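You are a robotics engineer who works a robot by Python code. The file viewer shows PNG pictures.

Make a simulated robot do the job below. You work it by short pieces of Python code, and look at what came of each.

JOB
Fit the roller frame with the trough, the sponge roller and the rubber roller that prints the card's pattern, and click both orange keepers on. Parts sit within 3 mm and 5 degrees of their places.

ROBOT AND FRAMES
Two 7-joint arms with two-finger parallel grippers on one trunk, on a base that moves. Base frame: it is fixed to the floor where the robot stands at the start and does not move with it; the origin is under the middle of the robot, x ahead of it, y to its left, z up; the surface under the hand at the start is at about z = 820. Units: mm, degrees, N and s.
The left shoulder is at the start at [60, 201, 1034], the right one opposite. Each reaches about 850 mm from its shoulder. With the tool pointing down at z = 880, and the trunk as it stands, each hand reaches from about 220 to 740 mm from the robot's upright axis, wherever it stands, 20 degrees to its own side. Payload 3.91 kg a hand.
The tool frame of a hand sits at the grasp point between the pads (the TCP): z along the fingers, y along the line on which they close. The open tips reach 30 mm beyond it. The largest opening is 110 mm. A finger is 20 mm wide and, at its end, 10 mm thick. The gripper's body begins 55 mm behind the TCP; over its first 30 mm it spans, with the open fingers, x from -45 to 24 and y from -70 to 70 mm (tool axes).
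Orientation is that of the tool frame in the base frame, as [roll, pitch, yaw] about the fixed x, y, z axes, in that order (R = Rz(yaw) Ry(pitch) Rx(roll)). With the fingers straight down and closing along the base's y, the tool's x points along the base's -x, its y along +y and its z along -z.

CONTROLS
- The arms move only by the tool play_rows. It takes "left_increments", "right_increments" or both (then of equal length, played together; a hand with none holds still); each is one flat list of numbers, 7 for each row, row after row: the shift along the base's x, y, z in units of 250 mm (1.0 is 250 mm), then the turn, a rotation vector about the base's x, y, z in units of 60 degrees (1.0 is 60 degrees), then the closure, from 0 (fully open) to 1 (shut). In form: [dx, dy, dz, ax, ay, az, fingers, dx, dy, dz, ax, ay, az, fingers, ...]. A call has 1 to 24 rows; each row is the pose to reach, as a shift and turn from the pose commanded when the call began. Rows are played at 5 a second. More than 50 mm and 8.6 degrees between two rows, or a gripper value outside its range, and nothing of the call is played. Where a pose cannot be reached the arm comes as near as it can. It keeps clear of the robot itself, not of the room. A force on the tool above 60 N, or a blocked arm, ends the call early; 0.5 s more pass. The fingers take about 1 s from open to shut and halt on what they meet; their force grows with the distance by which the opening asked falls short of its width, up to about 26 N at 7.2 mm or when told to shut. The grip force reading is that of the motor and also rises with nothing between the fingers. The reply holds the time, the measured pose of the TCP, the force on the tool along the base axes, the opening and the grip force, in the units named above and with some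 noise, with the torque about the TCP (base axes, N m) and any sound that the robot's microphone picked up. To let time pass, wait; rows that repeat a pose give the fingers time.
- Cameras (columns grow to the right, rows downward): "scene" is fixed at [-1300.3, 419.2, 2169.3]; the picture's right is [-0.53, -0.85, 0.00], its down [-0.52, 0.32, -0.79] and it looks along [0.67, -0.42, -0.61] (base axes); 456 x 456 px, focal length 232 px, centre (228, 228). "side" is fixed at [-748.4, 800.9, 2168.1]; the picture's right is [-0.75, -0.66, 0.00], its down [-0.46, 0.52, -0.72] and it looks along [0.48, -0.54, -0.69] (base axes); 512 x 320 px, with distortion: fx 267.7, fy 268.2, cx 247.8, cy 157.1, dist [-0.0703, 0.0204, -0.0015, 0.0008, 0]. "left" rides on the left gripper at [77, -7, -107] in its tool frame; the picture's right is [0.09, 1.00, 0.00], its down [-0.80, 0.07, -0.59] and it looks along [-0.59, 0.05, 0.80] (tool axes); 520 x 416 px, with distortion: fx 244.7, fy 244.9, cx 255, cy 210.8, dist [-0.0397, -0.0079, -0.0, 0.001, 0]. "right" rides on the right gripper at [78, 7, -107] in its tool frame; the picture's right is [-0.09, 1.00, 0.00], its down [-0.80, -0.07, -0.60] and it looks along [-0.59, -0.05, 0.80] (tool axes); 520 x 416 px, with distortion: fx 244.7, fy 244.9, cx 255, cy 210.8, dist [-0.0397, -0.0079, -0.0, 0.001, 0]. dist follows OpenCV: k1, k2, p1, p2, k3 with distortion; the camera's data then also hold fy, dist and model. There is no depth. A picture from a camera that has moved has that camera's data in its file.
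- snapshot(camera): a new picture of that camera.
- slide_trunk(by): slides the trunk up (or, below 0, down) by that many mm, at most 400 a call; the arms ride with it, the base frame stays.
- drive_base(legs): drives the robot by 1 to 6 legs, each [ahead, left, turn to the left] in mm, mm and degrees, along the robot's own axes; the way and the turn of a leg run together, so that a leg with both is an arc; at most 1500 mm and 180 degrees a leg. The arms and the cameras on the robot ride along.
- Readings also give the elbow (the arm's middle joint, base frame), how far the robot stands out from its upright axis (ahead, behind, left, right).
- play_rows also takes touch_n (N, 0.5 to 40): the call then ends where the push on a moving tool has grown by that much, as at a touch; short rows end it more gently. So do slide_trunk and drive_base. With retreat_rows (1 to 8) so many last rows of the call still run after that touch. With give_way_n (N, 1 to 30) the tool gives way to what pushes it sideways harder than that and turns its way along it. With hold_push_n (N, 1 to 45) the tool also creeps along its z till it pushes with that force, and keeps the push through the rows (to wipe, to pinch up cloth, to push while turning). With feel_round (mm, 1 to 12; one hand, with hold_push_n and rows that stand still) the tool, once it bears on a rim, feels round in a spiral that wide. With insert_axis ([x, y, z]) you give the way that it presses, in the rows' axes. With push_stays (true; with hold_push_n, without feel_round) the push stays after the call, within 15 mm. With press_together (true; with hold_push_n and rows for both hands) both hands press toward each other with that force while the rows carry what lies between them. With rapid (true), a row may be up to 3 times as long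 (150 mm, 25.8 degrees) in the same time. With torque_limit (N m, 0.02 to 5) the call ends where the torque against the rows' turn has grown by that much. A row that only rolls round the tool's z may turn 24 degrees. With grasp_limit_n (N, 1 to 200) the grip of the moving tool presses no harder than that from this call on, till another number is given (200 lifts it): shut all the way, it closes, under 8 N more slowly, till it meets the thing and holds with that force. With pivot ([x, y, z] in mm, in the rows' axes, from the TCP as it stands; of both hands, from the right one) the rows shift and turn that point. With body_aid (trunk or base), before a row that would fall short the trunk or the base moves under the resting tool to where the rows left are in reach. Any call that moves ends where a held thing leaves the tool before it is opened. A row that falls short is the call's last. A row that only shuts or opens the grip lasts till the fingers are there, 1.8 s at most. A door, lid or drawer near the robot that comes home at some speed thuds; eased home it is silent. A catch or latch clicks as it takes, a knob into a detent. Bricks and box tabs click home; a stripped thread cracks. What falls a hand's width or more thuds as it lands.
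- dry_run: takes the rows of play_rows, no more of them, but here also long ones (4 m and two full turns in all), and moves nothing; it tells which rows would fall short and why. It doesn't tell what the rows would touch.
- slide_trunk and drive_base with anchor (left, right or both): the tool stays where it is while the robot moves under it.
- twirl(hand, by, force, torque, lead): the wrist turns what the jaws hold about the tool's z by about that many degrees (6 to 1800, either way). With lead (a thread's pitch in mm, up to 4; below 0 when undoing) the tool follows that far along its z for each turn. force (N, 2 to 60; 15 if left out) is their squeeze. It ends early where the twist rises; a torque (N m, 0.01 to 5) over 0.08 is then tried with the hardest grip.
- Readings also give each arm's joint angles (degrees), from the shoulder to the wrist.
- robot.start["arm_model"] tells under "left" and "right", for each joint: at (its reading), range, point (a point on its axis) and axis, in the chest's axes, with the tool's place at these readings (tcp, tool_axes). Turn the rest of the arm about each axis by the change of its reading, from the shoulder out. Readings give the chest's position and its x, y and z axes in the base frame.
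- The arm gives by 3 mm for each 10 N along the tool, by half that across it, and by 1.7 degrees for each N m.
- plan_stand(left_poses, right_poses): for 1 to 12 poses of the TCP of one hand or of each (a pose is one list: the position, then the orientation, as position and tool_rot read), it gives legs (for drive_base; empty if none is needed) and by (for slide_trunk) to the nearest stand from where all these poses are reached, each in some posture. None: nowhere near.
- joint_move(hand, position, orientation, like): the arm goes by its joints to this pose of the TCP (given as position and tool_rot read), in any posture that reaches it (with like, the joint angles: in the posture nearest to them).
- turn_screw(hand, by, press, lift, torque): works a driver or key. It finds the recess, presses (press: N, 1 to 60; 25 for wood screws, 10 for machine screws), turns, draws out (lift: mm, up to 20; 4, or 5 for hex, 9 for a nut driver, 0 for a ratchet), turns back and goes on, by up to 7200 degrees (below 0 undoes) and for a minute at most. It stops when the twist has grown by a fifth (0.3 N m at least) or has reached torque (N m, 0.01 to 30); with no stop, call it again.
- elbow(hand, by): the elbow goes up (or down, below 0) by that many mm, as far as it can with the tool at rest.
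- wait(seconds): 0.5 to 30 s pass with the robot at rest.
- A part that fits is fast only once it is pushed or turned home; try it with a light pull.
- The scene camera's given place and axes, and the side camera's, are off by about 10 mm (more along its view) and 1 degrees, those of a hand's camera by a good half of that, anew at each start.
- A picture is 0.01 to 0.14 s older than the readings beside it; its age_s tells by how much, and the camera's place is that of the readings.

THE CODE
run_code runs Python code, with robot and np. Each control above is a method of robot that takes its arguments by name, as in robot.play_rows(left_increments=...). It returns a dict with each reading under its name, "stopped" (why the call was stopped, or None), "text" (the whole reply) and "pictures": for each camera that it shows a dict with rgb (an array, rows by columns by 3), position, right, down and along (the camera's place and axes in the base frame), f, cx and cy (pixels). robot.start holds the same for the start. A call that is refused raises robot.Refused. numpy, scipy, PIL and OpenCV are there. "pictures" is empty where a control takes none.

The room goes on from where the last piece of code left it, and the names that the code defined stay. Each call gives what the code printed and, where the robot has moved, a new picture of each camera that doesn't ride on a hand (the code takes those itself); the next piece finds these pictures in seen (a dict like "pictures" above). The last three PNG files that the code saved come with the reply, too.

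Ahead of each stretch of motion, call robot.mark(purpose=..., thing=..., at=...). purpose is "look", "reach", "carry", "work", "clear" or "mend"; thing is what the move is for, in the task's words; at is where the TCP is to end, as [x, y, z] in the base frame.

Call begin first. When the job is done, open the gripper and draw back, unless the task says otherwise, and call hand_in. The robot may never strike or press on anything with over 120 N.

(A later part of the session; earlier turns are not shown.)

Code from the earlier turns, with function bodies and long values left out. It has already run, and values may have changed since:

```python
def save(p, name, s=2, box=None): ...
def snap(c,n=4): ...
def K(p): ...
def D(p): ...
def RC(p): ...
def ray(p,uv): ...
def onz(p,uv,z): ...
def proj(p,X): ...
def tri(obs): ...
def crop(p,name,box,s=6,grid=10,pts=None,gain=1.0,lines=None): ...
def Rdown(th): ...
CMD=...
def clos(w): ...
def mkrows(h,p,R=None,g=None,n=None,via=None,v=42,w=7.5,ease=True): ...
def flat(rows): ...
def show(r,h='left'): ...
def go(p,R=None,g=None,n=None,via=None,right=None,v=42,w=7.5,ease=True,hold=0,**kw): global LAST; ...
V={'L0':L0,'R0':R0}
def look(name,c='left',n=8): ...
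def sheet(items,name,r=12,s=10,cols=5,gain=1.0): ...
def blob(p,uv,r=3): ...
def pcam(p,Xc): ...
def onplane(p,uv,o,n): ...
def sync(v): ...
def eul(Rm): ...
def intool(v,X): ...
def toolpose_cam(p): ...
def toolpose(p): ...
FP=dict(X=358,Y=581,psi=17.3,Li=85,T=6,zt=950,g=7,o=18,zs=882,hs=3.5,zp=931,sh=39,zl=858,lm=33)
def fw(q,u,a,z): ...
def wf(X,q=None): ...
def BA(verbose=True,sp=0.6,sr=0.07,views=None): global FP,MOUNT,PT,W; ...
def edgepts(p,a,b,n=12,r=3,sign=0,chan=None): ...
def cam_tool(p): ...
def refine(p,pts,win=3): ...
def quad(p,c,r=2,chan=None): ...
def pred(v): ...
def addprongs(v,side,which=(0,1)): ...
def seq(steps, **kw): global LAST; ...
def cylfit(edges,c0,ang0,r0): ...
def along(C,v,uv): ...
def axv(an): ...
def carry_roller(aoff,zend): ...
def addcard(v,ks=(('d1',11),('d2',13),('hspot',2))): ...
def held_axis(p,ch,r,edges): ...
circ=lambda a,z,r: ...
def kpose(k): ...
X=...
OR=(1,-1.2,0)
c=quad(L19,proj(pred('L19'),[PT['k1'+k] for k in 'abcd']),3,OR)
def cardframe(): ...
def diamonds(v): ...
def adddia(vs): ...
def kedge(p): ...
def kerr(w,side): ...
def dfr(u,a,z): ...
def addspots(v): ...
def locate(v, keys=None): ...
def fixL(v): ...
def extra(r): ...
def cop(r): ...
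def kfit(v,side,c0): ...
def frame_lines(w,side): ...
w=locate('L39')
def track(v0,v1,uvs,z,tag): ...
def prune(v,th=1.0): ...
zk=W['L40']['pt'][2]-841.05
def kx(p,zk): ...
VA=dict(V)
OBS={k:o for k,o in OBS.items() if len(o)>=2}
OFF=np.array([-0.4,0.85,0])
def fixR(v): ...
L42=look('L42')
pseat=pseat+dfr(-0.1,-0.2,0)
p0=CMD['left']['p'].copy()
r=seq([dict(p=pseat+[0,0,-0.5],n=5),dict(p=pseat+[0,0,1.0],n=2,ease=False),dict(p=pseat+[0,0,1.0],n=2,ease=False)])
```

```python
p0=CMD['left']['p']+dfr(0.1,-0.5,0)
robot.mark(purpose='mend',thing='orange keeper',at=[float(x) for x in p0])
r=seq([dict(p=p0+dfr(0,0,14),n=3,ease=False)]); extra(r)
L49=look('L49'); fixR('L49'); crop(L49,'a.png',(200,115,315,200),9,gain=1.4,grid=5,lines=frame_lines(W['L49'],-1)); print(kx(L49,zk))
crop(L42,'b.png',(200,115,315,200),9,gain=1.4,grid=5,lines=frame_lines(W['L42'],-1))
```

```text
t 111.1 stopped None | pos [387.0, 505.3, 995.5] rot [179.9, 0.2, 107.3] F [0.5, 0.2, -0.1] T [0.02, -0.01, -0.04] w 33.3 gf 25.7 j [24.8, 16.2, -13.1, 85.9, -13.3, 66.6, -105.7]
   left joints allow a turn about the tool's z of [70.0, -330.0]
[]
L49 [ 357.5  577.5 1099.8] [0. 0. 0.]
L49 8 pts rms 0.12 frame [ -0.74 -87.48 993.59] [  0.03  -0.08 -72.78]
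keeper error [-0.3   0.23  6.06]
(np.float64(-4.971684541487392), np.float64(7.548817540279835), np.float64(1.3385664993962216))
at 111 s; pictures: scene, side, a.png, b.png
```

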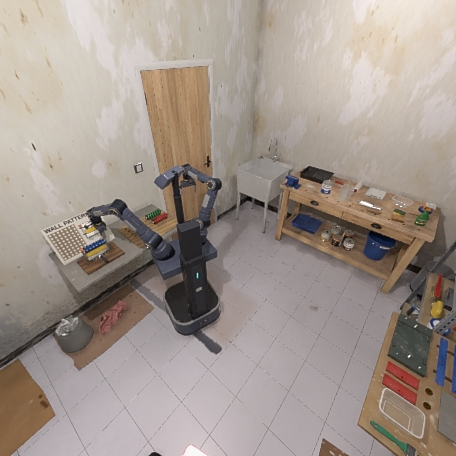

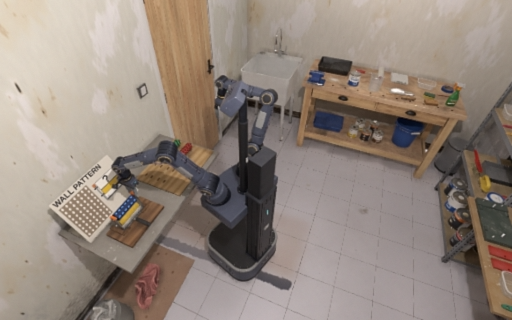

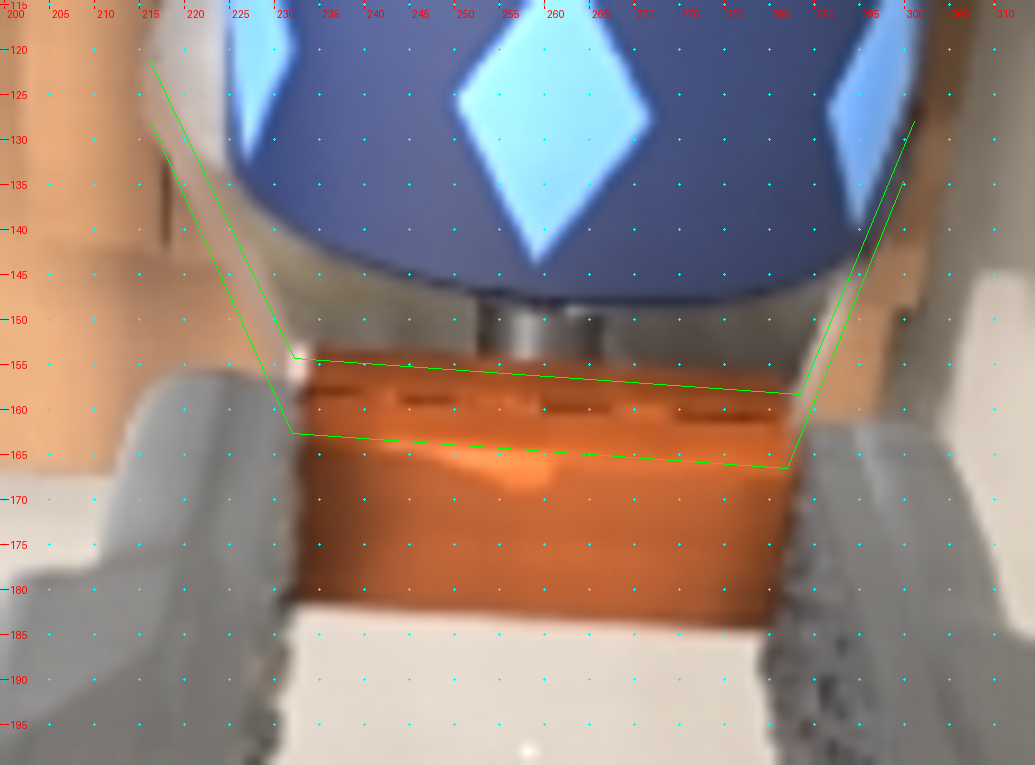

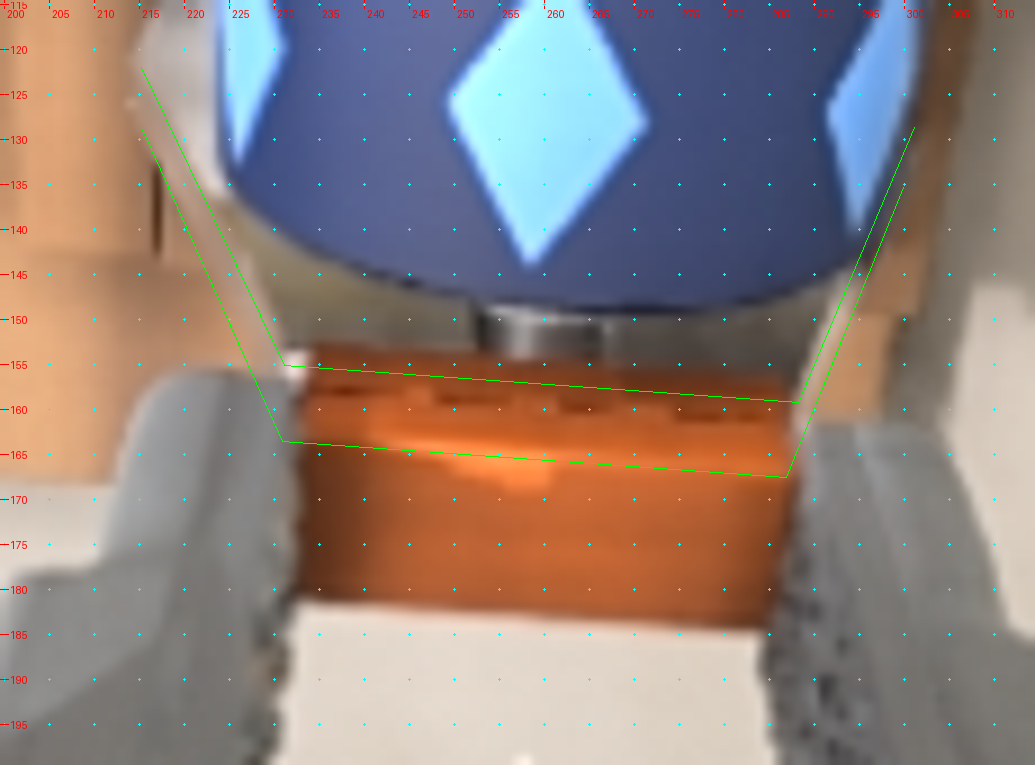

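```python
p0=CMD['left']['p'].copy()
r=seq([dict(p=p0+dfr(0.45,-0.45,-3),n=1,ease=False),dict(p=p0+dfr(0.45,-0.45,-13.2),n=4,ease=False)],touch_n=4); extra(r)
L50=look('L50'); fixR('L50')
if not r['stopped'] and kerr(W['L50'],-1)[2]<-4:
    pseat=CMD['left']['p']+[0,0,978.9-W['L50']['pt'][2]]
    robot.mark(purpose='work',thing='orange keeper',at=[float(x) for x in pseat])
    r=seq([dict(p=pseat+[0,0,-8.5],n=5,ease=False),dict(p=pseat+[0,0,-8.5],n=2,ease=False)]); extra(r); print(cop(r))
    L51=look('L51'); fixR('L51')
    if r.get('heard')=='snap':
        r=go(pseat+[0,0,-0.5],n=4,hold=3); extra(r)
        L52=look('L52'); fixR('L52')
```

```text
t 112.6 stopped None | pos [387.7, 505.6, 981.6] rot [179.9, 0.2, 107.3] F [0.2, -0.9, 0.5] T [-0.01, 0.02, -0.03] w 33.3 gf 26.1 j [25.4, 17.2, -13.2, 86.8, -13.1, 64.5, -105.9]
   left joints allow a turn about the tool's z of [70.0, -330.0]
[]
L50 [ 358.6  577.4 1086.9] [0. 0. 0.]
L50 6 pts rms 0.12 frame [  0.14 -87.48 980.63] [  0.04  -0.11 -72.78]
keeper error [ 0.58  0.2  -6.91]
t 114.1 stopped None | pos [386.7, 505.8, 980.6] rot [179.8, -0.1, 107.4] F [-0.3, -0.4, 19.9] T [0.03, 0.07, -0.04] w 33.3 gf 25.8 j [25.4, 17.5, -13.2, 87.1, -13.2, 63.8, -105.7]
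   left_mean force [-0.22, -0.4, 18.8]
   right_mean force [0.2, 0.12, 0.07]
   left joints allow a turn about the tool's z of [70.0, -330.0]
   heard snap
['heard: snap']
[-3.07  2.65  0.  ]
L51 [ 356.8  577.  1085. ] [0. 0. 0.]
L51 7 pts rms 0.13 frame [  0.01 -87.86 978.57] [  0.26   0.16 -72.84]
keeper error [ 0.61  0.02 -8.95]
t 115.7 stopped None | pos [387.1, 505.9, 980.5] rot [-179.8, 0.0, 107.4] F [-1.1, 0.1, 1.9] T [0.05, -0.02, -0.03] w 33.3 gf 26.1 j [25.4, 17.4, -13.2, 87.0, -13.2, 64.2, -105.6]
   left_mean force [-0.88, 0.29, 1.81]
   right_mean force [0.06, -0.19, -0.14]
   left joints allow a turn about the tool's z of [70.0, -330.0]
   heard pop
['heard: pop']
L52 [ 358.6  578.5 1084.3] [0. 0. 0.]
L52 7 pts rms 0.13 frame [  0.62 -87.96 978.31] [ -0.14   0.03 -72.78]
keeper error [ 0.93 -0.18 -9.22]
at 116 s; pictures: scene, side
```

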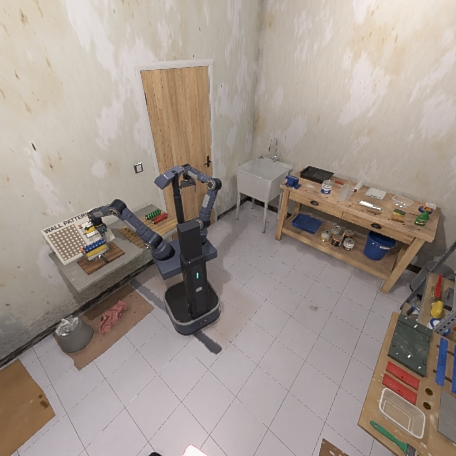

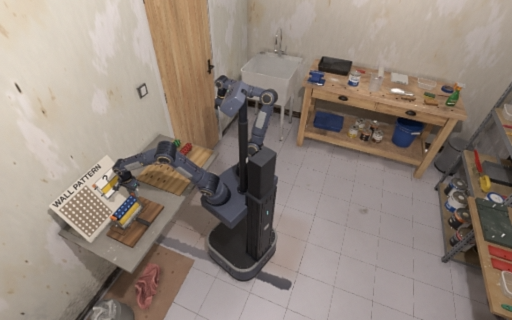

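```python
p0=CMD['left']['p']+dfr(-0.5,0,2.0)
robot.mark(purpose='mend',thing='orange keeper',at=[float(x) for x in p0])
r=seq([dict(p=p0+dfr(0,0,10.5),n=3,ease=False),dict(p=p0,n=4,ease=False)],touch_n=4); extra(r)
L53=look('L53'); fixR('L53')
if not r['stopped'] and kerr(W['L53'],-1)[2]<-4:
    pseat=CMD['left']['p']+[0,0,978.7-W['L53']['pt'][2]]
    robot.mark(purpose='work',thing='orange keeper',at=[float(x) for x in pseat])
    r=seq([dict(p=pseat+[0,0,-7.5],n=5,ease=False),dict(p=pseat+[0,0,-7.5],n=2,ease=False)]); extra(r); print(cop(r))
    L54=look('L54'); fixR('L54')
    if r.get('heard')=='snap':
        r=seq([dict(p=pseat+[0,0,-7.5*np.exp(-i*0.2/1.4)],n=1,ease=False) for i in range(1,18)]); extra(r)
        L55=look('L55'); fixR('L55')
```

```text
t 117.5 stopped None | pos [387.3, 505.5, 981.8] rot [-179.9, 0.1, 107.4] F [-0.3, 0.5, 0.0] T [0.02, 0.04, -0.02] w 33.3 gf 26.3 j [25.4, 17.2, -13.1, 87.0, -13.2, 64.5, -105.7]
   left joints allow a turn about the tool's z of [70.0, -330.0]
[]
L53 [ 358.3  578.4 1087.1] [0. 0. 0.]
L53 7 pts rms 0.15 frame [  0.14 -87.83 980.4 ] [ -0.06  -0.05 -72.76]
keeper error [ 0.51 -0.1  -7.14]
t 119.0 stopped None | pos [387.4, 505.7, 979.6] rot [179.9, -0.1, 107.3] F [0.5, -0.1, 16.9] T [-0.03, 0.1, -0.06] w 33.3 gf 25.7 j [25.5, 17.4, -13.1, 87.1, -13.3, 63.9, -105.7]
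   left_mean force [0.08, -0.11, 17.54]
   right_mean force [-0.01, 0.4, -0.26]
   left joints allow a turn about the tool's z of [70.0, -330.0]
   heard snap
['heard: snap']
[-5.95  0.09  0.  ]
L54 [ 356.8  577.  1084.6] [0. 0. 0.]
L54 7 pts rms 0.13 frame [ -0.19 -87.89 978.48] [  0.16   0.14 -72.85]
keeper error [ 0.35 -0.02 -9.05]
t 122.5 stopped None | pos [387.4, 505.9, 979.5] rot [-179.9, 0.0, 107.1] F [1.3, 0.3, 2.5] T [0.0, 0.05, -0.11] w 33.1 gf 26.2 j [25.5, 17.3, -13.1, 87.1, -13.2, 64.1, -105.9]
   left joints allow a turn about the tool's z of [70.0, -330.0]
[]
L55 [ 358.1  577.3 1083.9] [0. 0. 0.]
L55 6 pts rms 0.16 frame [  0.04 -87.94 978.29] [ -0.11   0.04 -72.98]
keeper error [ 0.37 -0.15 -9.24]
at 123 s; pictures: scene, side
```

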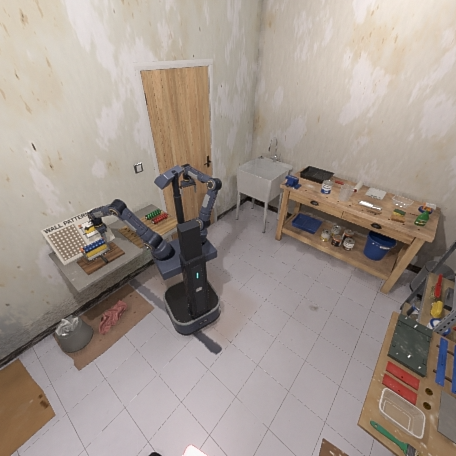

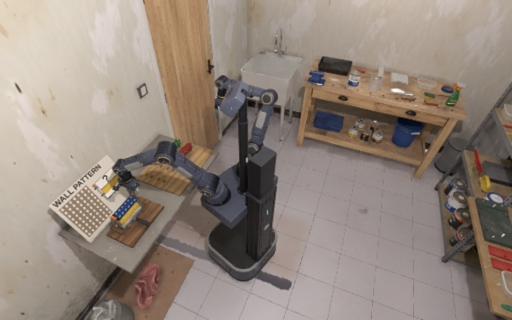

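```python
r=seq([dict(p=pseat+[0,0,1.1],n=9,ease=False),dict(p=pseat+[0,0,1.1],n=3,ease=False)]); extra(r)
L56=look('L56'); fixR('L56')
```

```text
t 125.0 stopped None | pos [387.1, 505.7, 979.8] rot [-179.9, 0.1, 107.2] F [0.0, 0.9, -1.0] T [0.02, -0.02, -0.02] w 33.1 gf 26.1 j [25.4, 17.2, -13.1, 87.2, -13.3, 64.2, -105.6]
   left_mean force [-0.3, 0.35, -0.56]
   right_mean force [0.16, -0.04, -0.38]
   left joints allow a turn about the tool's z of [70.0, -330.0]
   heard pop
['heard: pop']
L56 [ 357.8  578.3 1086.2] [0. 0. 0.]
L56 7 pts rms 0.12 frame [ -0.29 -87.67 978.78] [ -0.07  -0.05 -72.79]
keeper error [ 0.06  0.06 -8.76]
at 125 s; pictures: scene, side
```

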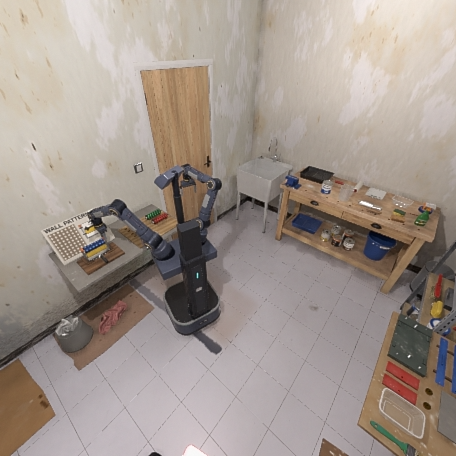

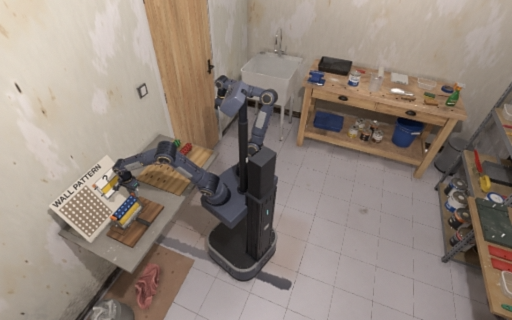

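```python
p0=CMD['left']['p']+dfr(0.1,-0.1,1.3)
robot.mark(purpose='mend',thing='orange keeper',at=[float(x) for x in p0])
r=go(p0+dfr(0,0,26),n=3); extra(r)
L57=look('L57'); fixR('L57'); print(kx(L57,zk)); crop(L57,'a.png',(200,115,315,200),9,gain=1.4,grid=5,lines=frame_lines(W['L57'],-1))
e=kerr(W['L57'],-1)-OFF-[0.2,-0.1,0]
p0=p0-dfr(e[0]*0.5,e[1]*0.5,0)
r=seq([dict(p=p0+[0,0,14],n=3,ease=False),dict(p=p0,n=4,ease=False)],touch_n=4); extra(r)
L58=look('L58'); fixR('L58')
if not r['stopped'] and kerr(W['L58'],-1)[2]<-4:
    pseat=CMD['left']['p']+[0,0,978.6-W['L58']['pt'][2]]
    robot.mark(purpose='work',thing='orange keeper',at=[float(x) for x in pseat])
    r=seq([dict(p=pseat+[0,0,-5],n=4,ease=False),dict(p=pseat+[0,0,-5],n=2,ease=False)]); extra(r); print(cop(r))
    L59=look('L59'); fixR('L59')
```

```text
t 126.1 stopped None | pos [387.1, 505.4, 1006.8] rot [-179.9, 0.2, 107.2] F [-0.7, -0.6, -0.1] T [-0.01, 0.02, 0.03] w 33.1 gf 26.3 j [24.5, 15.3, -12.7, 84.8, -13.6, 68.7, -105.4]
   left joints allow a turn about the tool's z of [70.0, -330.0]
[]
L57 [ 357.6  575.7 1112. ] [0. 0. 0.]
L57 8 pts rms 0.13 frame [  -0.48  -88.25 1006.42] [ -0.03  -0.05 -72.82]
keeper error [-0.09 -0.52 18.89]
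(np.float64(-5.1209653139702525), np.float64(7.537289794727499), np.float64(1.2581622403786235))
t 127.9 stopped None | pos [386.9, 506.2, 982.7] rot [180.0, 0.2, 107.2] F [-0.4, -1.5, 0.4] T [-0.02, 0.01, -0.01] w 33.1 gf 25.7 j [25.5, 17.0, -12.9, 87.0, -13.2, 64.5, -105.7]
   left joints allow a turn about the tool's z of [70.0, -330.0]
[]
L58 [ 357.1  577.3 1087.4] [0. 0. 0.]
L58 7 pts rms 0.13 frame [ -0.54 -87.58 981.32] [  0.    -0.12 -72.82]
keeper error [-0.12  0.1  -6.22]
t 129.1 stopped None | pos [387.1, 505.6, 979.9] rot [180.0, 0.0, 107.2] F [0.2, 0.4, 11.4] T [0.06, 0.08, -0.04] w 33.1 gf 26.4 j [25.6, 17.4, -13.0, 87.2, -13.4, 64.0, -105.6]
   left_mean force [0.68, 0.14, 10.9]
   right_mean force [0.4, 0.18, 0.15]
   left joints allow a turn about the tool's z of [70.0, -330.0]
   heard snap
['heard: snap']
[-5.33  7.47  0.  ]
L59 [ 357.2  577.6 1085.4] [0. 0. 0.]
L59 7 pts rms 0.14 frame [ -0.48 -87.82 978.48] [  0.05   0.07 -72.86]
keeper error [-0.03 -0.   -9.05]
at 129 s; pictures: scene, side, a.png
```

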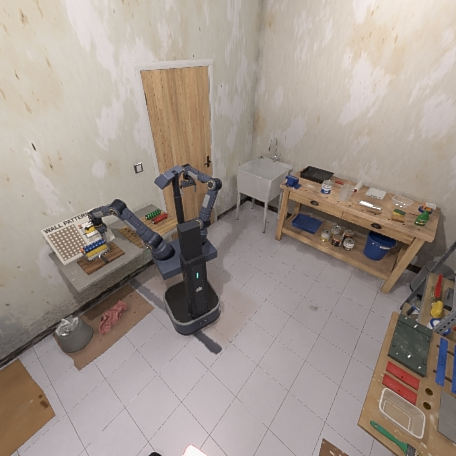

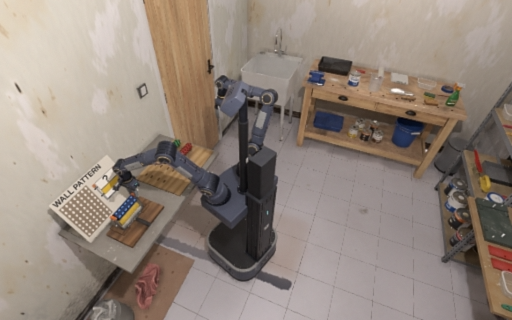

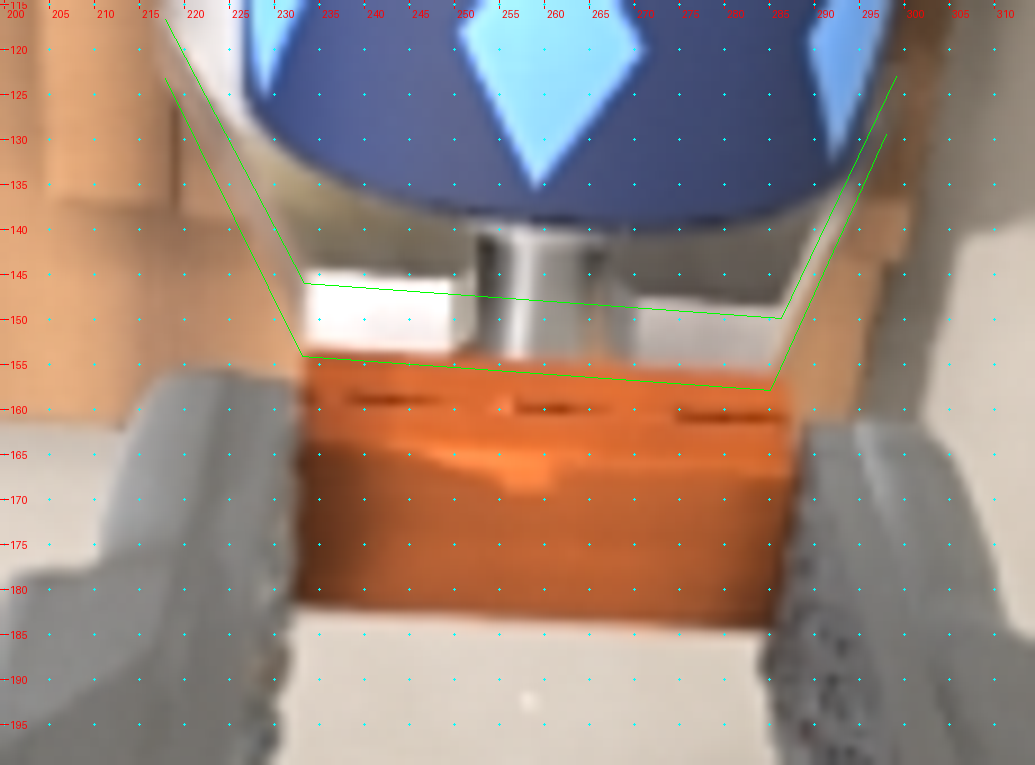

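```python
r=seq([dict(p=pseat+[0,0,-5*np.exp(-i*0.2/1.3)],n=1,ease=False) for i in range(1,8)],grasp_limit_n=6); extra(r)
L60=look('L60'); fixR('L60'); print(kx(L60,zk))
if 'heard' not in r and not r['stopped']:
    r=seq([dict(p=pseat+[0,0,1.5],n=12,ease=False),dict(p=pseat+[0,0,1.5],n=3,ease=False)],grasp_limit_n=2); extra(r)
    L61=look('L61'); fixR('L61'); print(kx(L61,zk)); crop(L61,'a.png',(200,115,315,200),9,gain=1.4,grid=5)
```

```text
t 130.8 stopped None | pos [387.8, 506.4, 979.4] rot [-180.0, -0.2, 107.8] F [-0.1, 1.0, 2.7] T [0.0, -0.03, 0.03] w 33.5 gf 6.5 j [25.4, 17.3, -13.0, 87.4, -13.5, 63.8, -105.0]
   left joints allow a turn about the tool's z of [70.0, -330.0]
[]
L60 [ 355.8  577.1 1083.4] [0. 0. 0.]
L60 7 pts rms 0.15 frame [ -0.08 -88.   977.66] [ -0.01   0.18 -72.36]
keeper error [ 0.32 -0.1  -9.87]
(np.float64(-5.422169740235098), np.float64(6.557420594192678), np.float64(0.6176254269787897))
t 133.9 stopped None | pos [387.8, 506.2, 981.1] rot [179.9, 0.3, 107.8] F [0.5, -0.2, 0.8] T [-0.01, 0.0, -0.02] w 33.9 gf 3.7 j [25.7, 16.9, -12.9, 87.4, -13.0, 64.0, -105.4]
   left_mean force [-0.07, 0.32, -0.33]
   right_mean force [0.21, -0.19, -0.38]
   left joints allow a turn about the tool's z of [70.0, -330.0]
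   heard pop
['heard: pop']
L61 [ 355.9  576.7 1086.5] [0. 0. 0.]
L61 7 pts rms 0.13 frame [ -0.47 -87.73 979.99] [  0.18  -0.28 -72.36]
keeper error [ 0.06 -0.17 -7.55]
(np.float64(-5.442320820058974), np.float64(6.832266753349607), np.float64(0.7449729666453166))
at 134 s; pictures: scene, side, a.png
```

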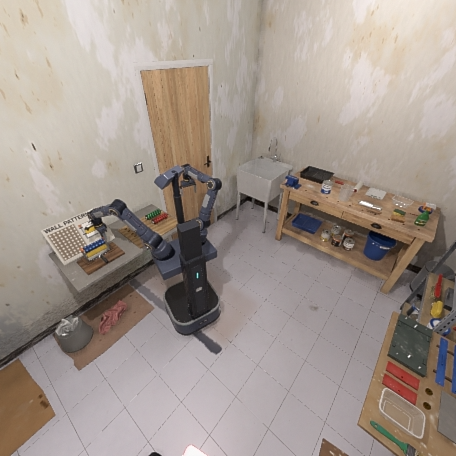

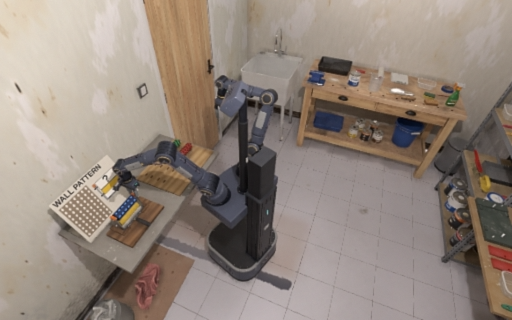

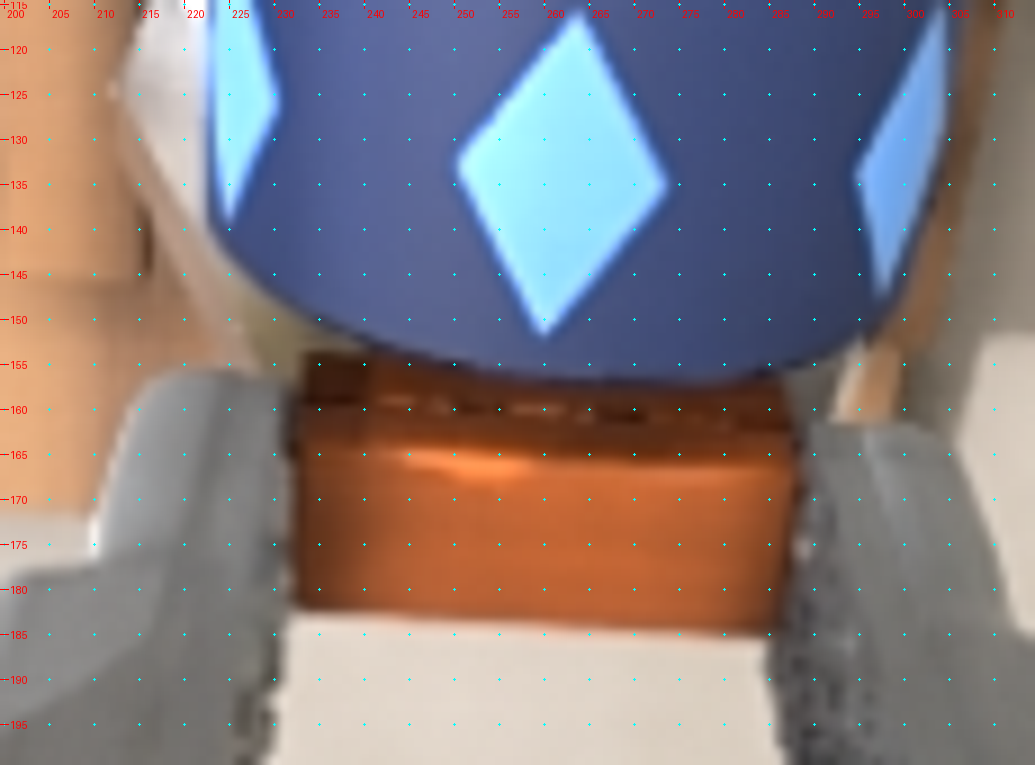

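```python
p0=CMD['left']['p']+dfr(0.1,0,-1.0)
robot.mark(purpose='mend',thing='orange keeper',at=[float(x) for x in p0])
r=seq([dict(p=p0,n=1,ease=False),dict(p=p0,g=clos(39),n=1,ease=False),dict(p=p0,g=1.0,n=1,ease=False)],grasp_limit_n=200); extra(r)
L62=look('L62'); fixR('L62'); print(kx(L62,zk)); crop(L62,'a.png',(200,115,315,200),9,gain=1.4,grid=5)
```

```text
t 135.3 stopped None | pos [387.0, 505.9, 979.8] rot [180.0, 0.3, 107.8] F [-0.7, 0.4, 0.3] T [-0.02, 0.0, -0.02] w 33.1 gf 26.2 j [25.7, 17.2, -12.9, 87.2, -13.0, 64.0, -105.4]
   left_mean force [0.07, -0.22, -0.08]
   right_mean force [-0.04, 0.09, -0.03]
   left joints allow a turn about the tool's z of [70.0, -330.0]
[]
L62 [ 356.3  577.8 1083.9] [0. 0. 0.]
L62 7 pts rms 0.14 frame [ -0.05 -87.76 978.39] [  0.05  -0.27 -72.36]
keeper error [ 0.39 -0.19 -9.15]
(np.float64(-5.79776122028202), np.float64(6.583894559680566), np.float64(0.44306666969927305))
at 135 s; pictures: scene, side, a.png
```

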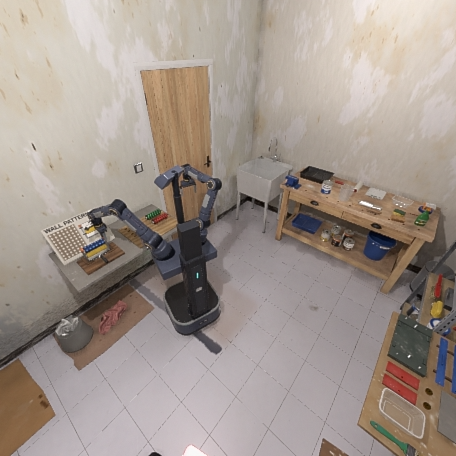

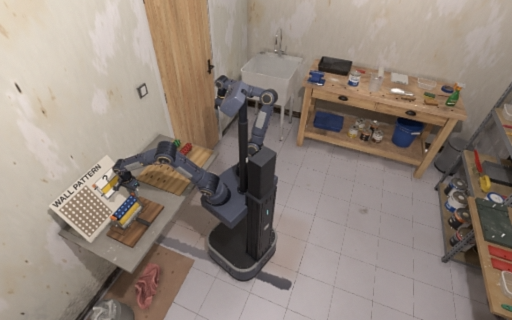

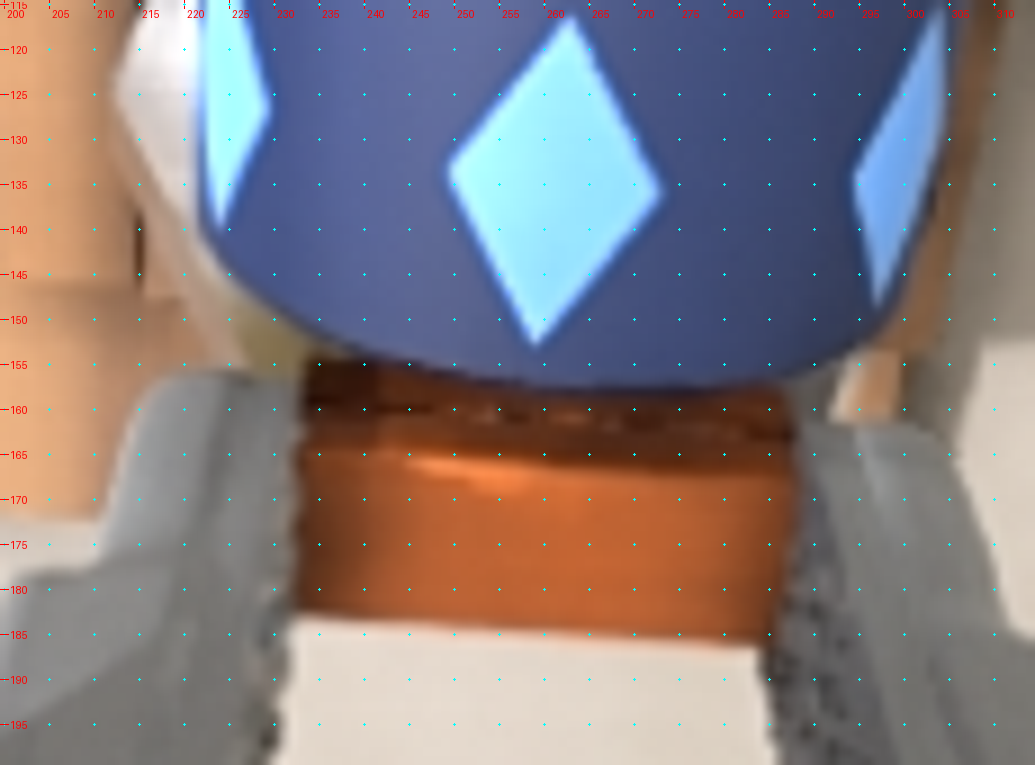

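```python
p0=CMD['left']['p'].copy(); p1=p0+[0,0,2.2]
r=seq([dict(p=p0,g=clos(39),n=1,ease=False),dict(p=p1,n=2,ease=False),dict(p=p1,g=1.0,n=1,ease=False)]); extra(r)
L63=look('L63'); fixR('L63'); k_=kx(L63,zk); print(k_)
if W['L63']['pt'][2]>979.7 and 32<r['left_gripper_width']<34.5:
    r=seq([dict(p=p1+dfr(0,0,10.5),n=3,ease=False),dict(p=p1,n=4,ease=False)],touch_n=4); extra(r)
    L64=look('L64'); fixR('L64'); print(kx(L64,zk)); crop(L64,'a.png',(200,115,315,200),9,gain=1.4,grid=5)
```

```text
t 137.1 stopped None | pos [387.4, 505.8, 982.3] rot [-180.0, 0.3, 107.8] F [-0.5, 0.1, -0.1] T [-0.01, -0.02, 0.01] w 32.8 gf 26.1 j [25.6, 17.1, -12.9, 87.0, -13.0, 64.6, -105.4]
   left joints allow a turn about the tool's z of [70.0, -330.0]
[]
L63 [ 356.3  578.9 1087.3] [0. 0. 0.]
L63 7 pts rms 0.14 frame [ -0.25 -87.66 980.93] [ -0.04  -0.25 -72.35]
keeper error [ 0.12 -0.07 -6.61]
(np.float64(-4.411314191092266), np.float64(7.145161099142435), np.float64(1.4169234540250841))
t 138.9 stopped None | pos [387.6, 506.1, 982.3] rot [-180.0, 0.3, 107.8] F [-0.4, 1.0, 0.5] T [-0.03, 0.02, 0.01] w 32.8 gf 26.1 j [25.7, 17.1, -12.9, 86.9, -13.0, 64.6, -105.4]
   left joints allow a turn about the tool's z of [70.0, -330.0]
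[]
L64 [ 356.5  579.3 1087.3] [0. 0. 0.]
L64 7 pts rms 0.16 frame [  0.1  -87.41 981.18] [ -0.04  -0.24 -72.35]
keeper error [ 0.48  0.18 -6.35]
(np.float64(-4.407256945795147), np.float64(6.901358209469841), np.float64(1.2970506318373467))
at 139 s; pictures: scene, side, a.png
```

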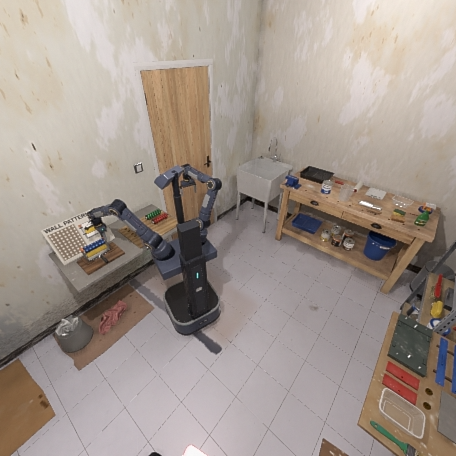

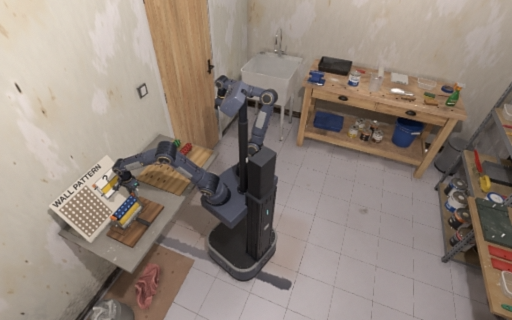

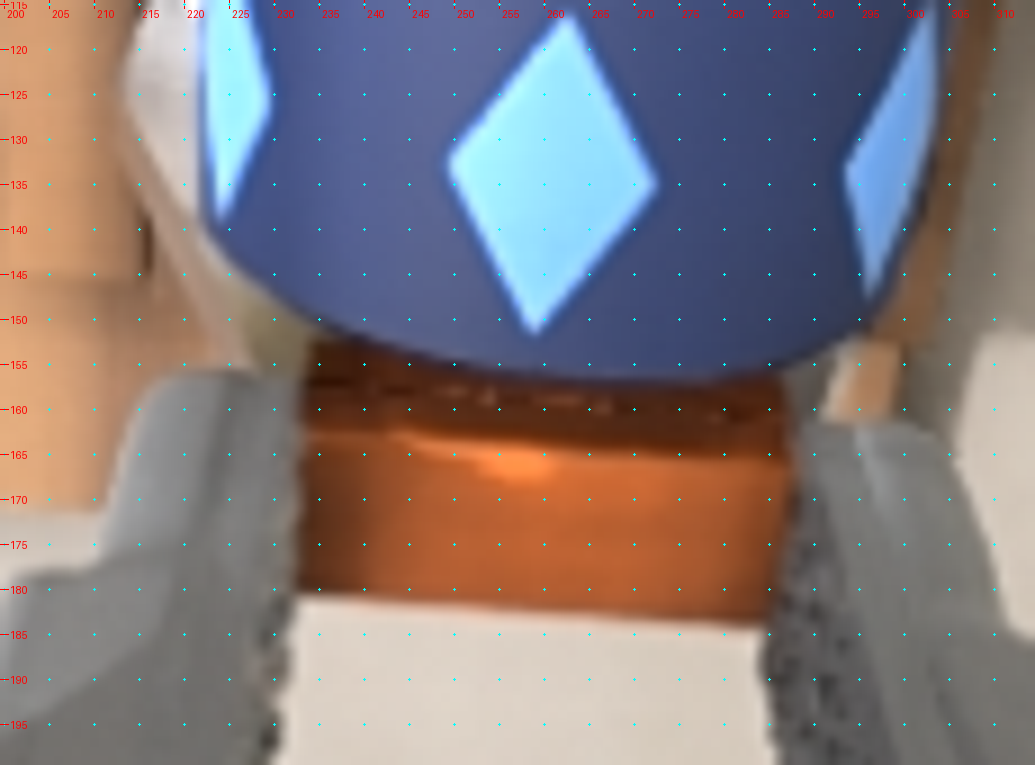

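```python
pseat=CMD['left']['p']+dfr(-0.2,-0.2,979.4-W['L64']['pt'][2])
robot.mark(purpose='work',thing='orange keeper',at=[float(x) for x in pseat])
r=seq([dict(p=pseat+[0,0,-6.5],n=5,ease=False),dict(p=pseat+[0,0,-6.5],n=2,ease=False)]); extra(r); print(cop(r))
L65=look('L65'); fixR('L65')
if r.get('heard')=='snap':
    d0=r['left_mean force'][2]/2.15; pz=pseat+[0,0,-6.5+d0]
    st_=[dict(p=pz+[0,0,-d0*np.exp(-i*0.2/1.1)],n=1,ease=False) for i in range(1,15)]
    r=seq(st_+[dict(st_[-1],n=3)]); extra(r)
    L66=look('L66'); fixR('L66')
```

```text
t 140.4 stopped None | pos [386.8, 505.2, 981.6] rot [180.0, 0.0, 107.8] F [-1.8, 0.9, 15.5] T [-0.01, 0.09, 0.0] w 32.8 gf 26.5 j [25.7, 17.4, -12.9, 86.9, -13.1, 64.2, -105.3]
   left_mean force [-2.26, 0.69, 14.93]
   right_mean force [-0.13, 0.21, 0.26]
   left joints allow a turn about the tool's z of [70.0, -330.0]
   heard snap
['heard: snap']
[-5.95  1.18  0.  ]
L65 [ 355.4  576.1 1086. ] [0. 0. 0.]
L65 7 pts rms 0.14 frame [ -0.37 -87.98 979.86] [  0.09  -0.05 -72.3 ]
keeper error [ 0.1  -0.25 -7.68]
t 143.9 stopped None | pos [386.8, 505.3, 981.7] rot [-179.9, 0.1, 107.8] F [0.7, -0.1, 2.3] T [0.03, -0.03, 0.01] w 32.8 gf 25.9 j [25.7, 17.2, -12.8, 87.0, -13.1, 64.4, -105.4]
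   left_mean force [0.4, 0.06, 2.48]
   right_mean force [0.13, 0.12, -0.1]
   left joints allow a turn about the tool's z of [70.0, -330.0]
[]
L66 [ 357.1  577.4 1087.2] [0. 0. 0.]
L66 7 pts rms 0.15 frame [ -0.07 -87.91 979.83] [ -0.03  -0.18 -72.3 ]
keeper error [ 0.31 -0.27 -7.7 ]
at 144 s; pictures: scene, side
```

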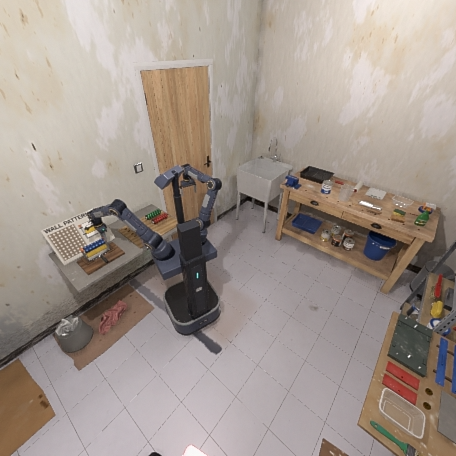

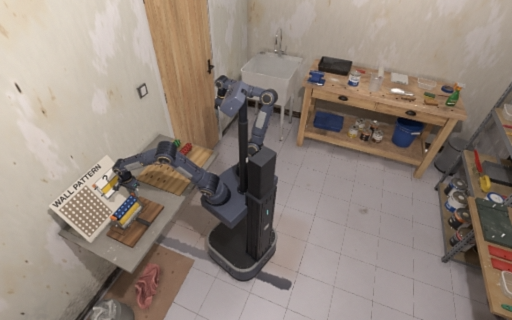

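```python
p=CMD['left']['p']+[0,0,1.5]
r=seq([dict(p=p,n=11,ease=False),dict(p=p,n=4,ease=False)]); extra(r)
L67=look('L67'); fixR('L67')
```

```text
t 147.0 stopped None | pos [386.9, 505.3, 981.7] rot [-180.0, 0.1, 107.8] F [-1.7, 1.3, -0.5] T [0.04, 0.05, -0.03] w 32.8 gf 26.4 j [25.6, 17.2, -12.9, 86.9, -13.2, 64.5, -105.2]
   left_mean force [-1.79, 0.68, -0.24]
   right_mean force [0.14, -0.17, -0.02]
   left joints allow a turn about the tool's z of [70.0, -330.0]
[]
L67 [ 357.4  577.3 1087.3] [0. 0. 0.]
L67 7 pts rms 0.15 frame [ -0.29 -87.91 979.93] [ -0.05  -0.15 -72.3 ]
keeper error [ 0.07 -0.25 -7.6 ]
at 147 s; pictures: scene, side
```

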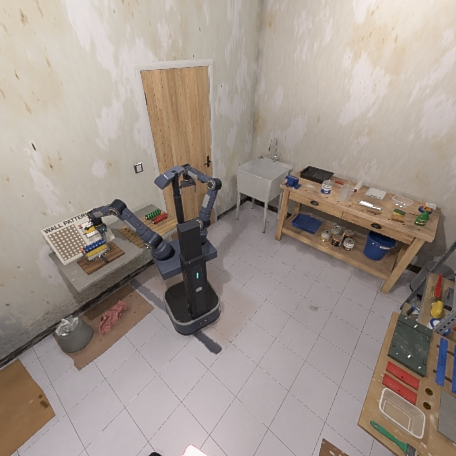

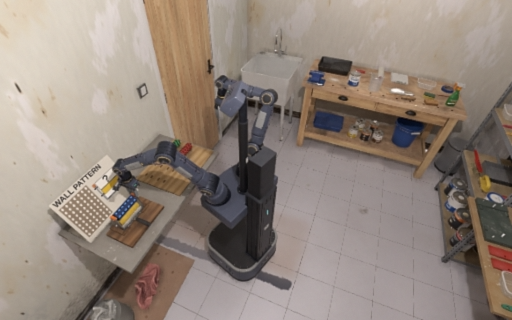

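```python
p=CMD['left']['p']+dfr(-0.1,0,0.5)
r=seq([dict(p=p,n=4,ease=False),dict(p=p,n=4,ease=False)]); extra(r)
L68=look('L68'); fixR('L68')
```

```text
t 148.7 stopped None | pos [387.0, 505.3, 981.7] rot [-180.0, 0.1, 107.8] F [-1.0, 0.7, -3.0] T [0.02, 0.01, 0.01] w 32.8 gf 26.3 j [25.7, 17.2, -12.8, 87.0, -13.1, 64.4, -105.3]
   left_mean force [0.12, -0.24, -3.49]
   right_mean force [0.09, 0.34, 0.04]
   left joints allow a turn about the tool's z of [70.0, -330.0]
[]
L68 [ 357.3  577.5 1087.3] [0. 0. 0.]
L68 7 pts rms 0.15 frame [ -0.15 -87.94 979.89] [ -0.03  -0.18 -72.28]
keeper error [ 0.23 -0.31 -7.64]
at 149 s; pictures: scene, side
```

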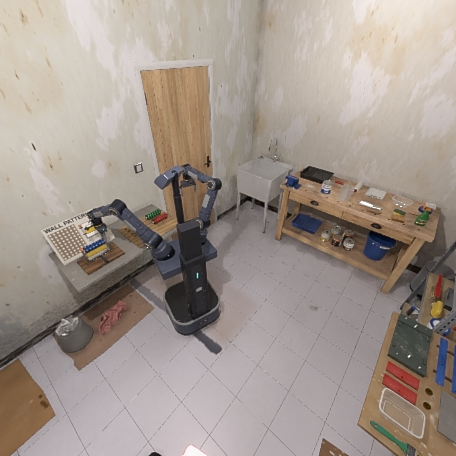

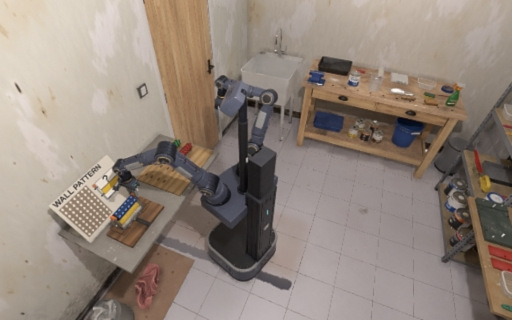

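```python
fin=fw(FP,-25,25,1110)
robot.mark(purpose='clear',thing='orange keeper',at=[float(x) for x in fin])
p=CMD['left']['p']+[0,0,-1.0]
r=seq([dict(p=p,n=1,ease=False),dict(p=p,g=clos(50),n=1,ease=False)]); extra(r)
L69=look('L69'); fixR('L69'); print(kx(L69,zk))
if 'heard' not in r and r['left_gripper_width']>45:
    r=go(fin,g=0.0,via=[p+[0,0,70],p+[0,0,110]]); extra(r)
    L70=look('L70',n=12); save(L70,'a.png'); crop(L70,'b.png',(225,0,345,200),5,gain=1.2)
```

```text
t 149.6 stopped None | pos [386.7, 505.6, 982.1] rot [-180.0, 0.1, 107.8] F [0.7, 0.1, 0.2] T [-0.01, 0.0, -0.06] w 49.8 gf 0.1 j [25.7, 17.2, -12.8, 86.9, -13.1, 64.5, -105.4]
   left joints allow a turn about the tool's z of [70.0, -330.0]
[]
L69 [ 357.2  577.7 1087.6] [0. 0. 0.]
L69 7 pts rms 0.14 frame [ -0.36 -87.66 980.19] [ -0.05  -0.18 -72.29]
keeper error [ 0.01 -0.03 -7.34]
(np.float64(-4.560869497965335), np.float64(6.58744947185405), np.float64(1.0632899869443577))
t 151.5 stopped None | pos [329.5, 606.8, 1109.6] rot [179.9, 0.2, 107.7] F [0.3, -0.5, -0.7] T [-0.03, 0.01, -0.01] w 109.8 gf 0.0 j [35.7, 15.5, -16.1, 60.5, -8.1, 88.9, -123.9]
   left joints allow a turn about the tool's z of [50.0, -330.0]
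[]
L70 [ 297.5  678.  1214.7] [0. 0. 0.]
at 151 s; pictures: scene, side, a.png, b.png
```

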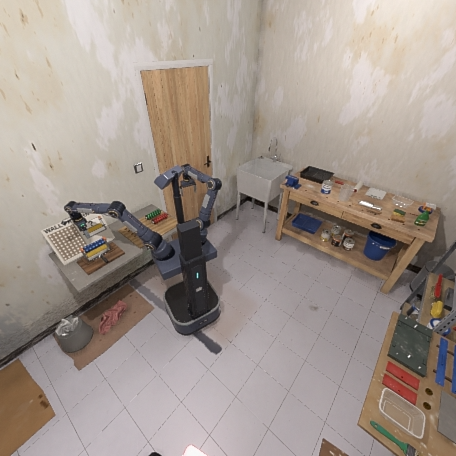

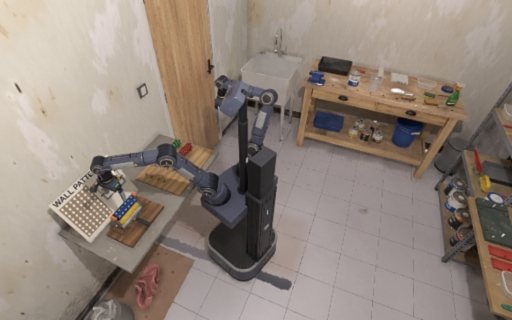

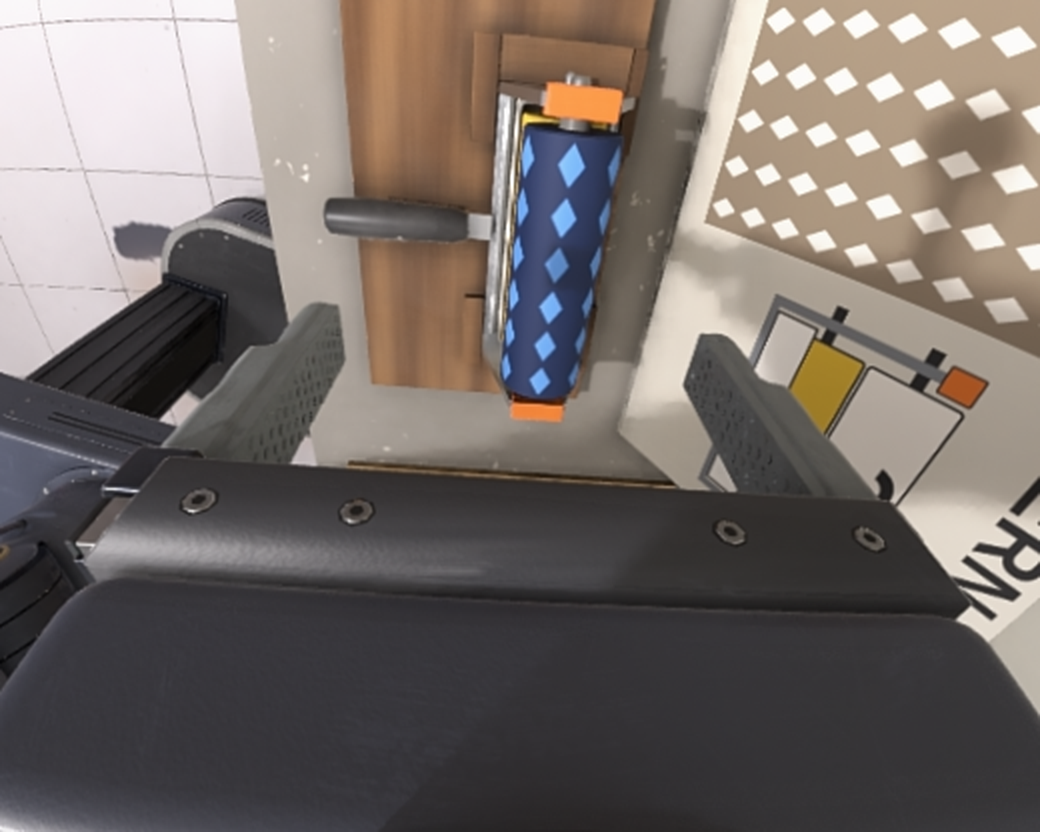

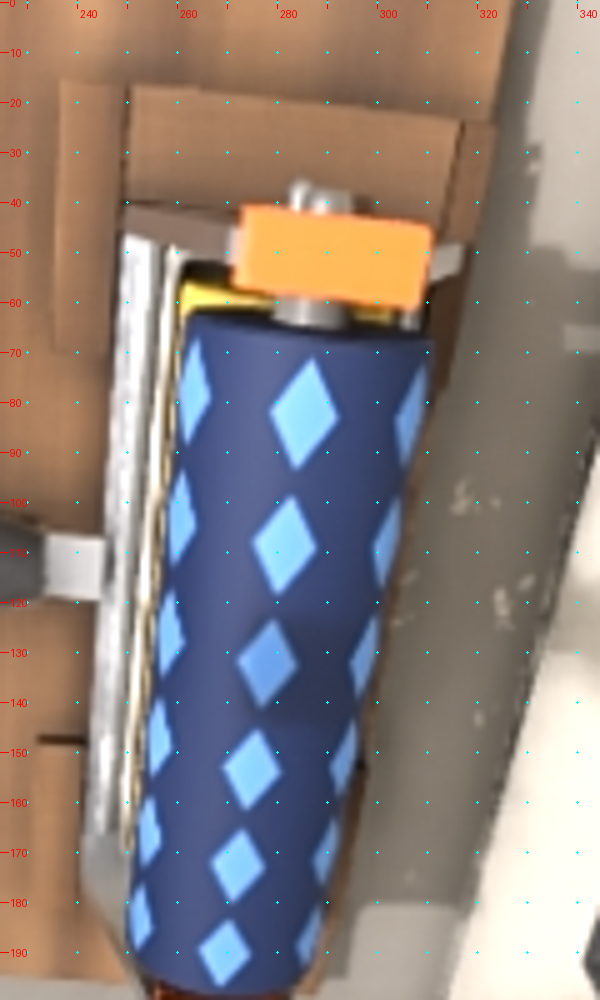

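```python
v='L70'; adddia([v])
for k,rr in [('s7',2),('u2',2),('s2',2)]: OBS[k][v]=blob(L70,proj(pred(v),PT[k])[0],rr)
for k in ['cardpat','dg2']: OBS[k][v]=tuple(refine(L70,proj(pred(v),PT[k]),4)[0])
w=locate(v); prune(v); w=W[v]
rect=lambda u,a,z,hu,ha:[fw(FP,u+x*hu,a+y*ha,z) for x,y in[(-1,-1),(1,-1),(1,1),(-1,1),(-1,-1)]]
lines=[proj(w,rect(0.6,87.05+0.8,953.9,17,6.5)),proj(w,rect(-0.4,-87.05+0.8,953.9,17,6.5))]+[proj(w,circ(a,930.7,25.6)) for a in(-74.5,74.5)]
crop(L70,'a.png',(235,25,325,85),11,grid=0,lines=lines); crop(L70,'b.png',(225,160,315,220),11,grid=0,lines=lines)
c=quad(L70,lines[0][:4],2,OR); X=np.array([wf(onz(w,q,953.9)) for q in c]); print('left keeper offset',X.mean(0)[:2]-[0.6,87.85],'turn',np.degrees(np.arctan2(*(X[1]+X[2]-X[0]-X[3])[1::-1])))
```

```text
Traceback (most recent call last):
  File "code91", line 2, in <module>
    v='L70'; adddia([v])
             ~~~~~~^^^^^
  File "code49", line 9, in adddia
    if len(o)>=2 and np.ptp([V[v]['position'] for v in o],axis=0).max()>50: OBS[k]=o
                             ~^^^
KeyError: 'L30'
at 151 s; pictures: none, as the robot has not moved
```

```python
V.update({k:x for k,x in VA.items() if k not in V})
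v='L70'; adddia([v])
for k,rr in [('s7',2),('u2',2),('s2',2)]: OBS[k][v]=blob(L70,proj(pred(v),PT[k])[0],rr)
for k in ['cardpat','dg2']: OBS[k][v]=tuple(refine(L70,proj(pred(v),PT[k]),4)[0])
w=locate(v); prune(v); w=W[v]
rect=lambda u,a,z,hu,ha:[fw(FP,u+x*hu,a+y*ha,z) for x,y in[(-1,-1),(1,-1),(1,1),(-1,1),(-1,-1)]]
lines=[proj(w,rect(0.6,87.05+0.8,953.9,17,6.5)),proj(w,rect(-0.4,-87.05+0.8,953.9,17,6.5))]+[proj(w,circ(a,930.7,25.6)) for a in(-74.5,74.5)]
crop(L70,'a.png',(235,25,325,85),11,grid=0,lines=lines); crop(L70,'b.png',(225,160,315,220),11,grid=0,lines=lines)
c=quad(L70,lines[0][:4],2,OR); X=np.array([wf(onz(w,q,953.9)) for q in c]); print('left keeper offset',X.mean(0)[:2]-[0.6,87.85],'turn',np.degrees(np.arctan2(*(X[1]+X[2]-X[0]-X[3])[1::-1])))
```

```text
L70 12 pts rms 0.13 frame [ -25.03   26.06 1109.08] [  0.11  -0.21 -72.21]
left keeper offset [-0.14 -0.41] turn 0.1839348989360378
at 151 s; pictures: a.png, b.png
```

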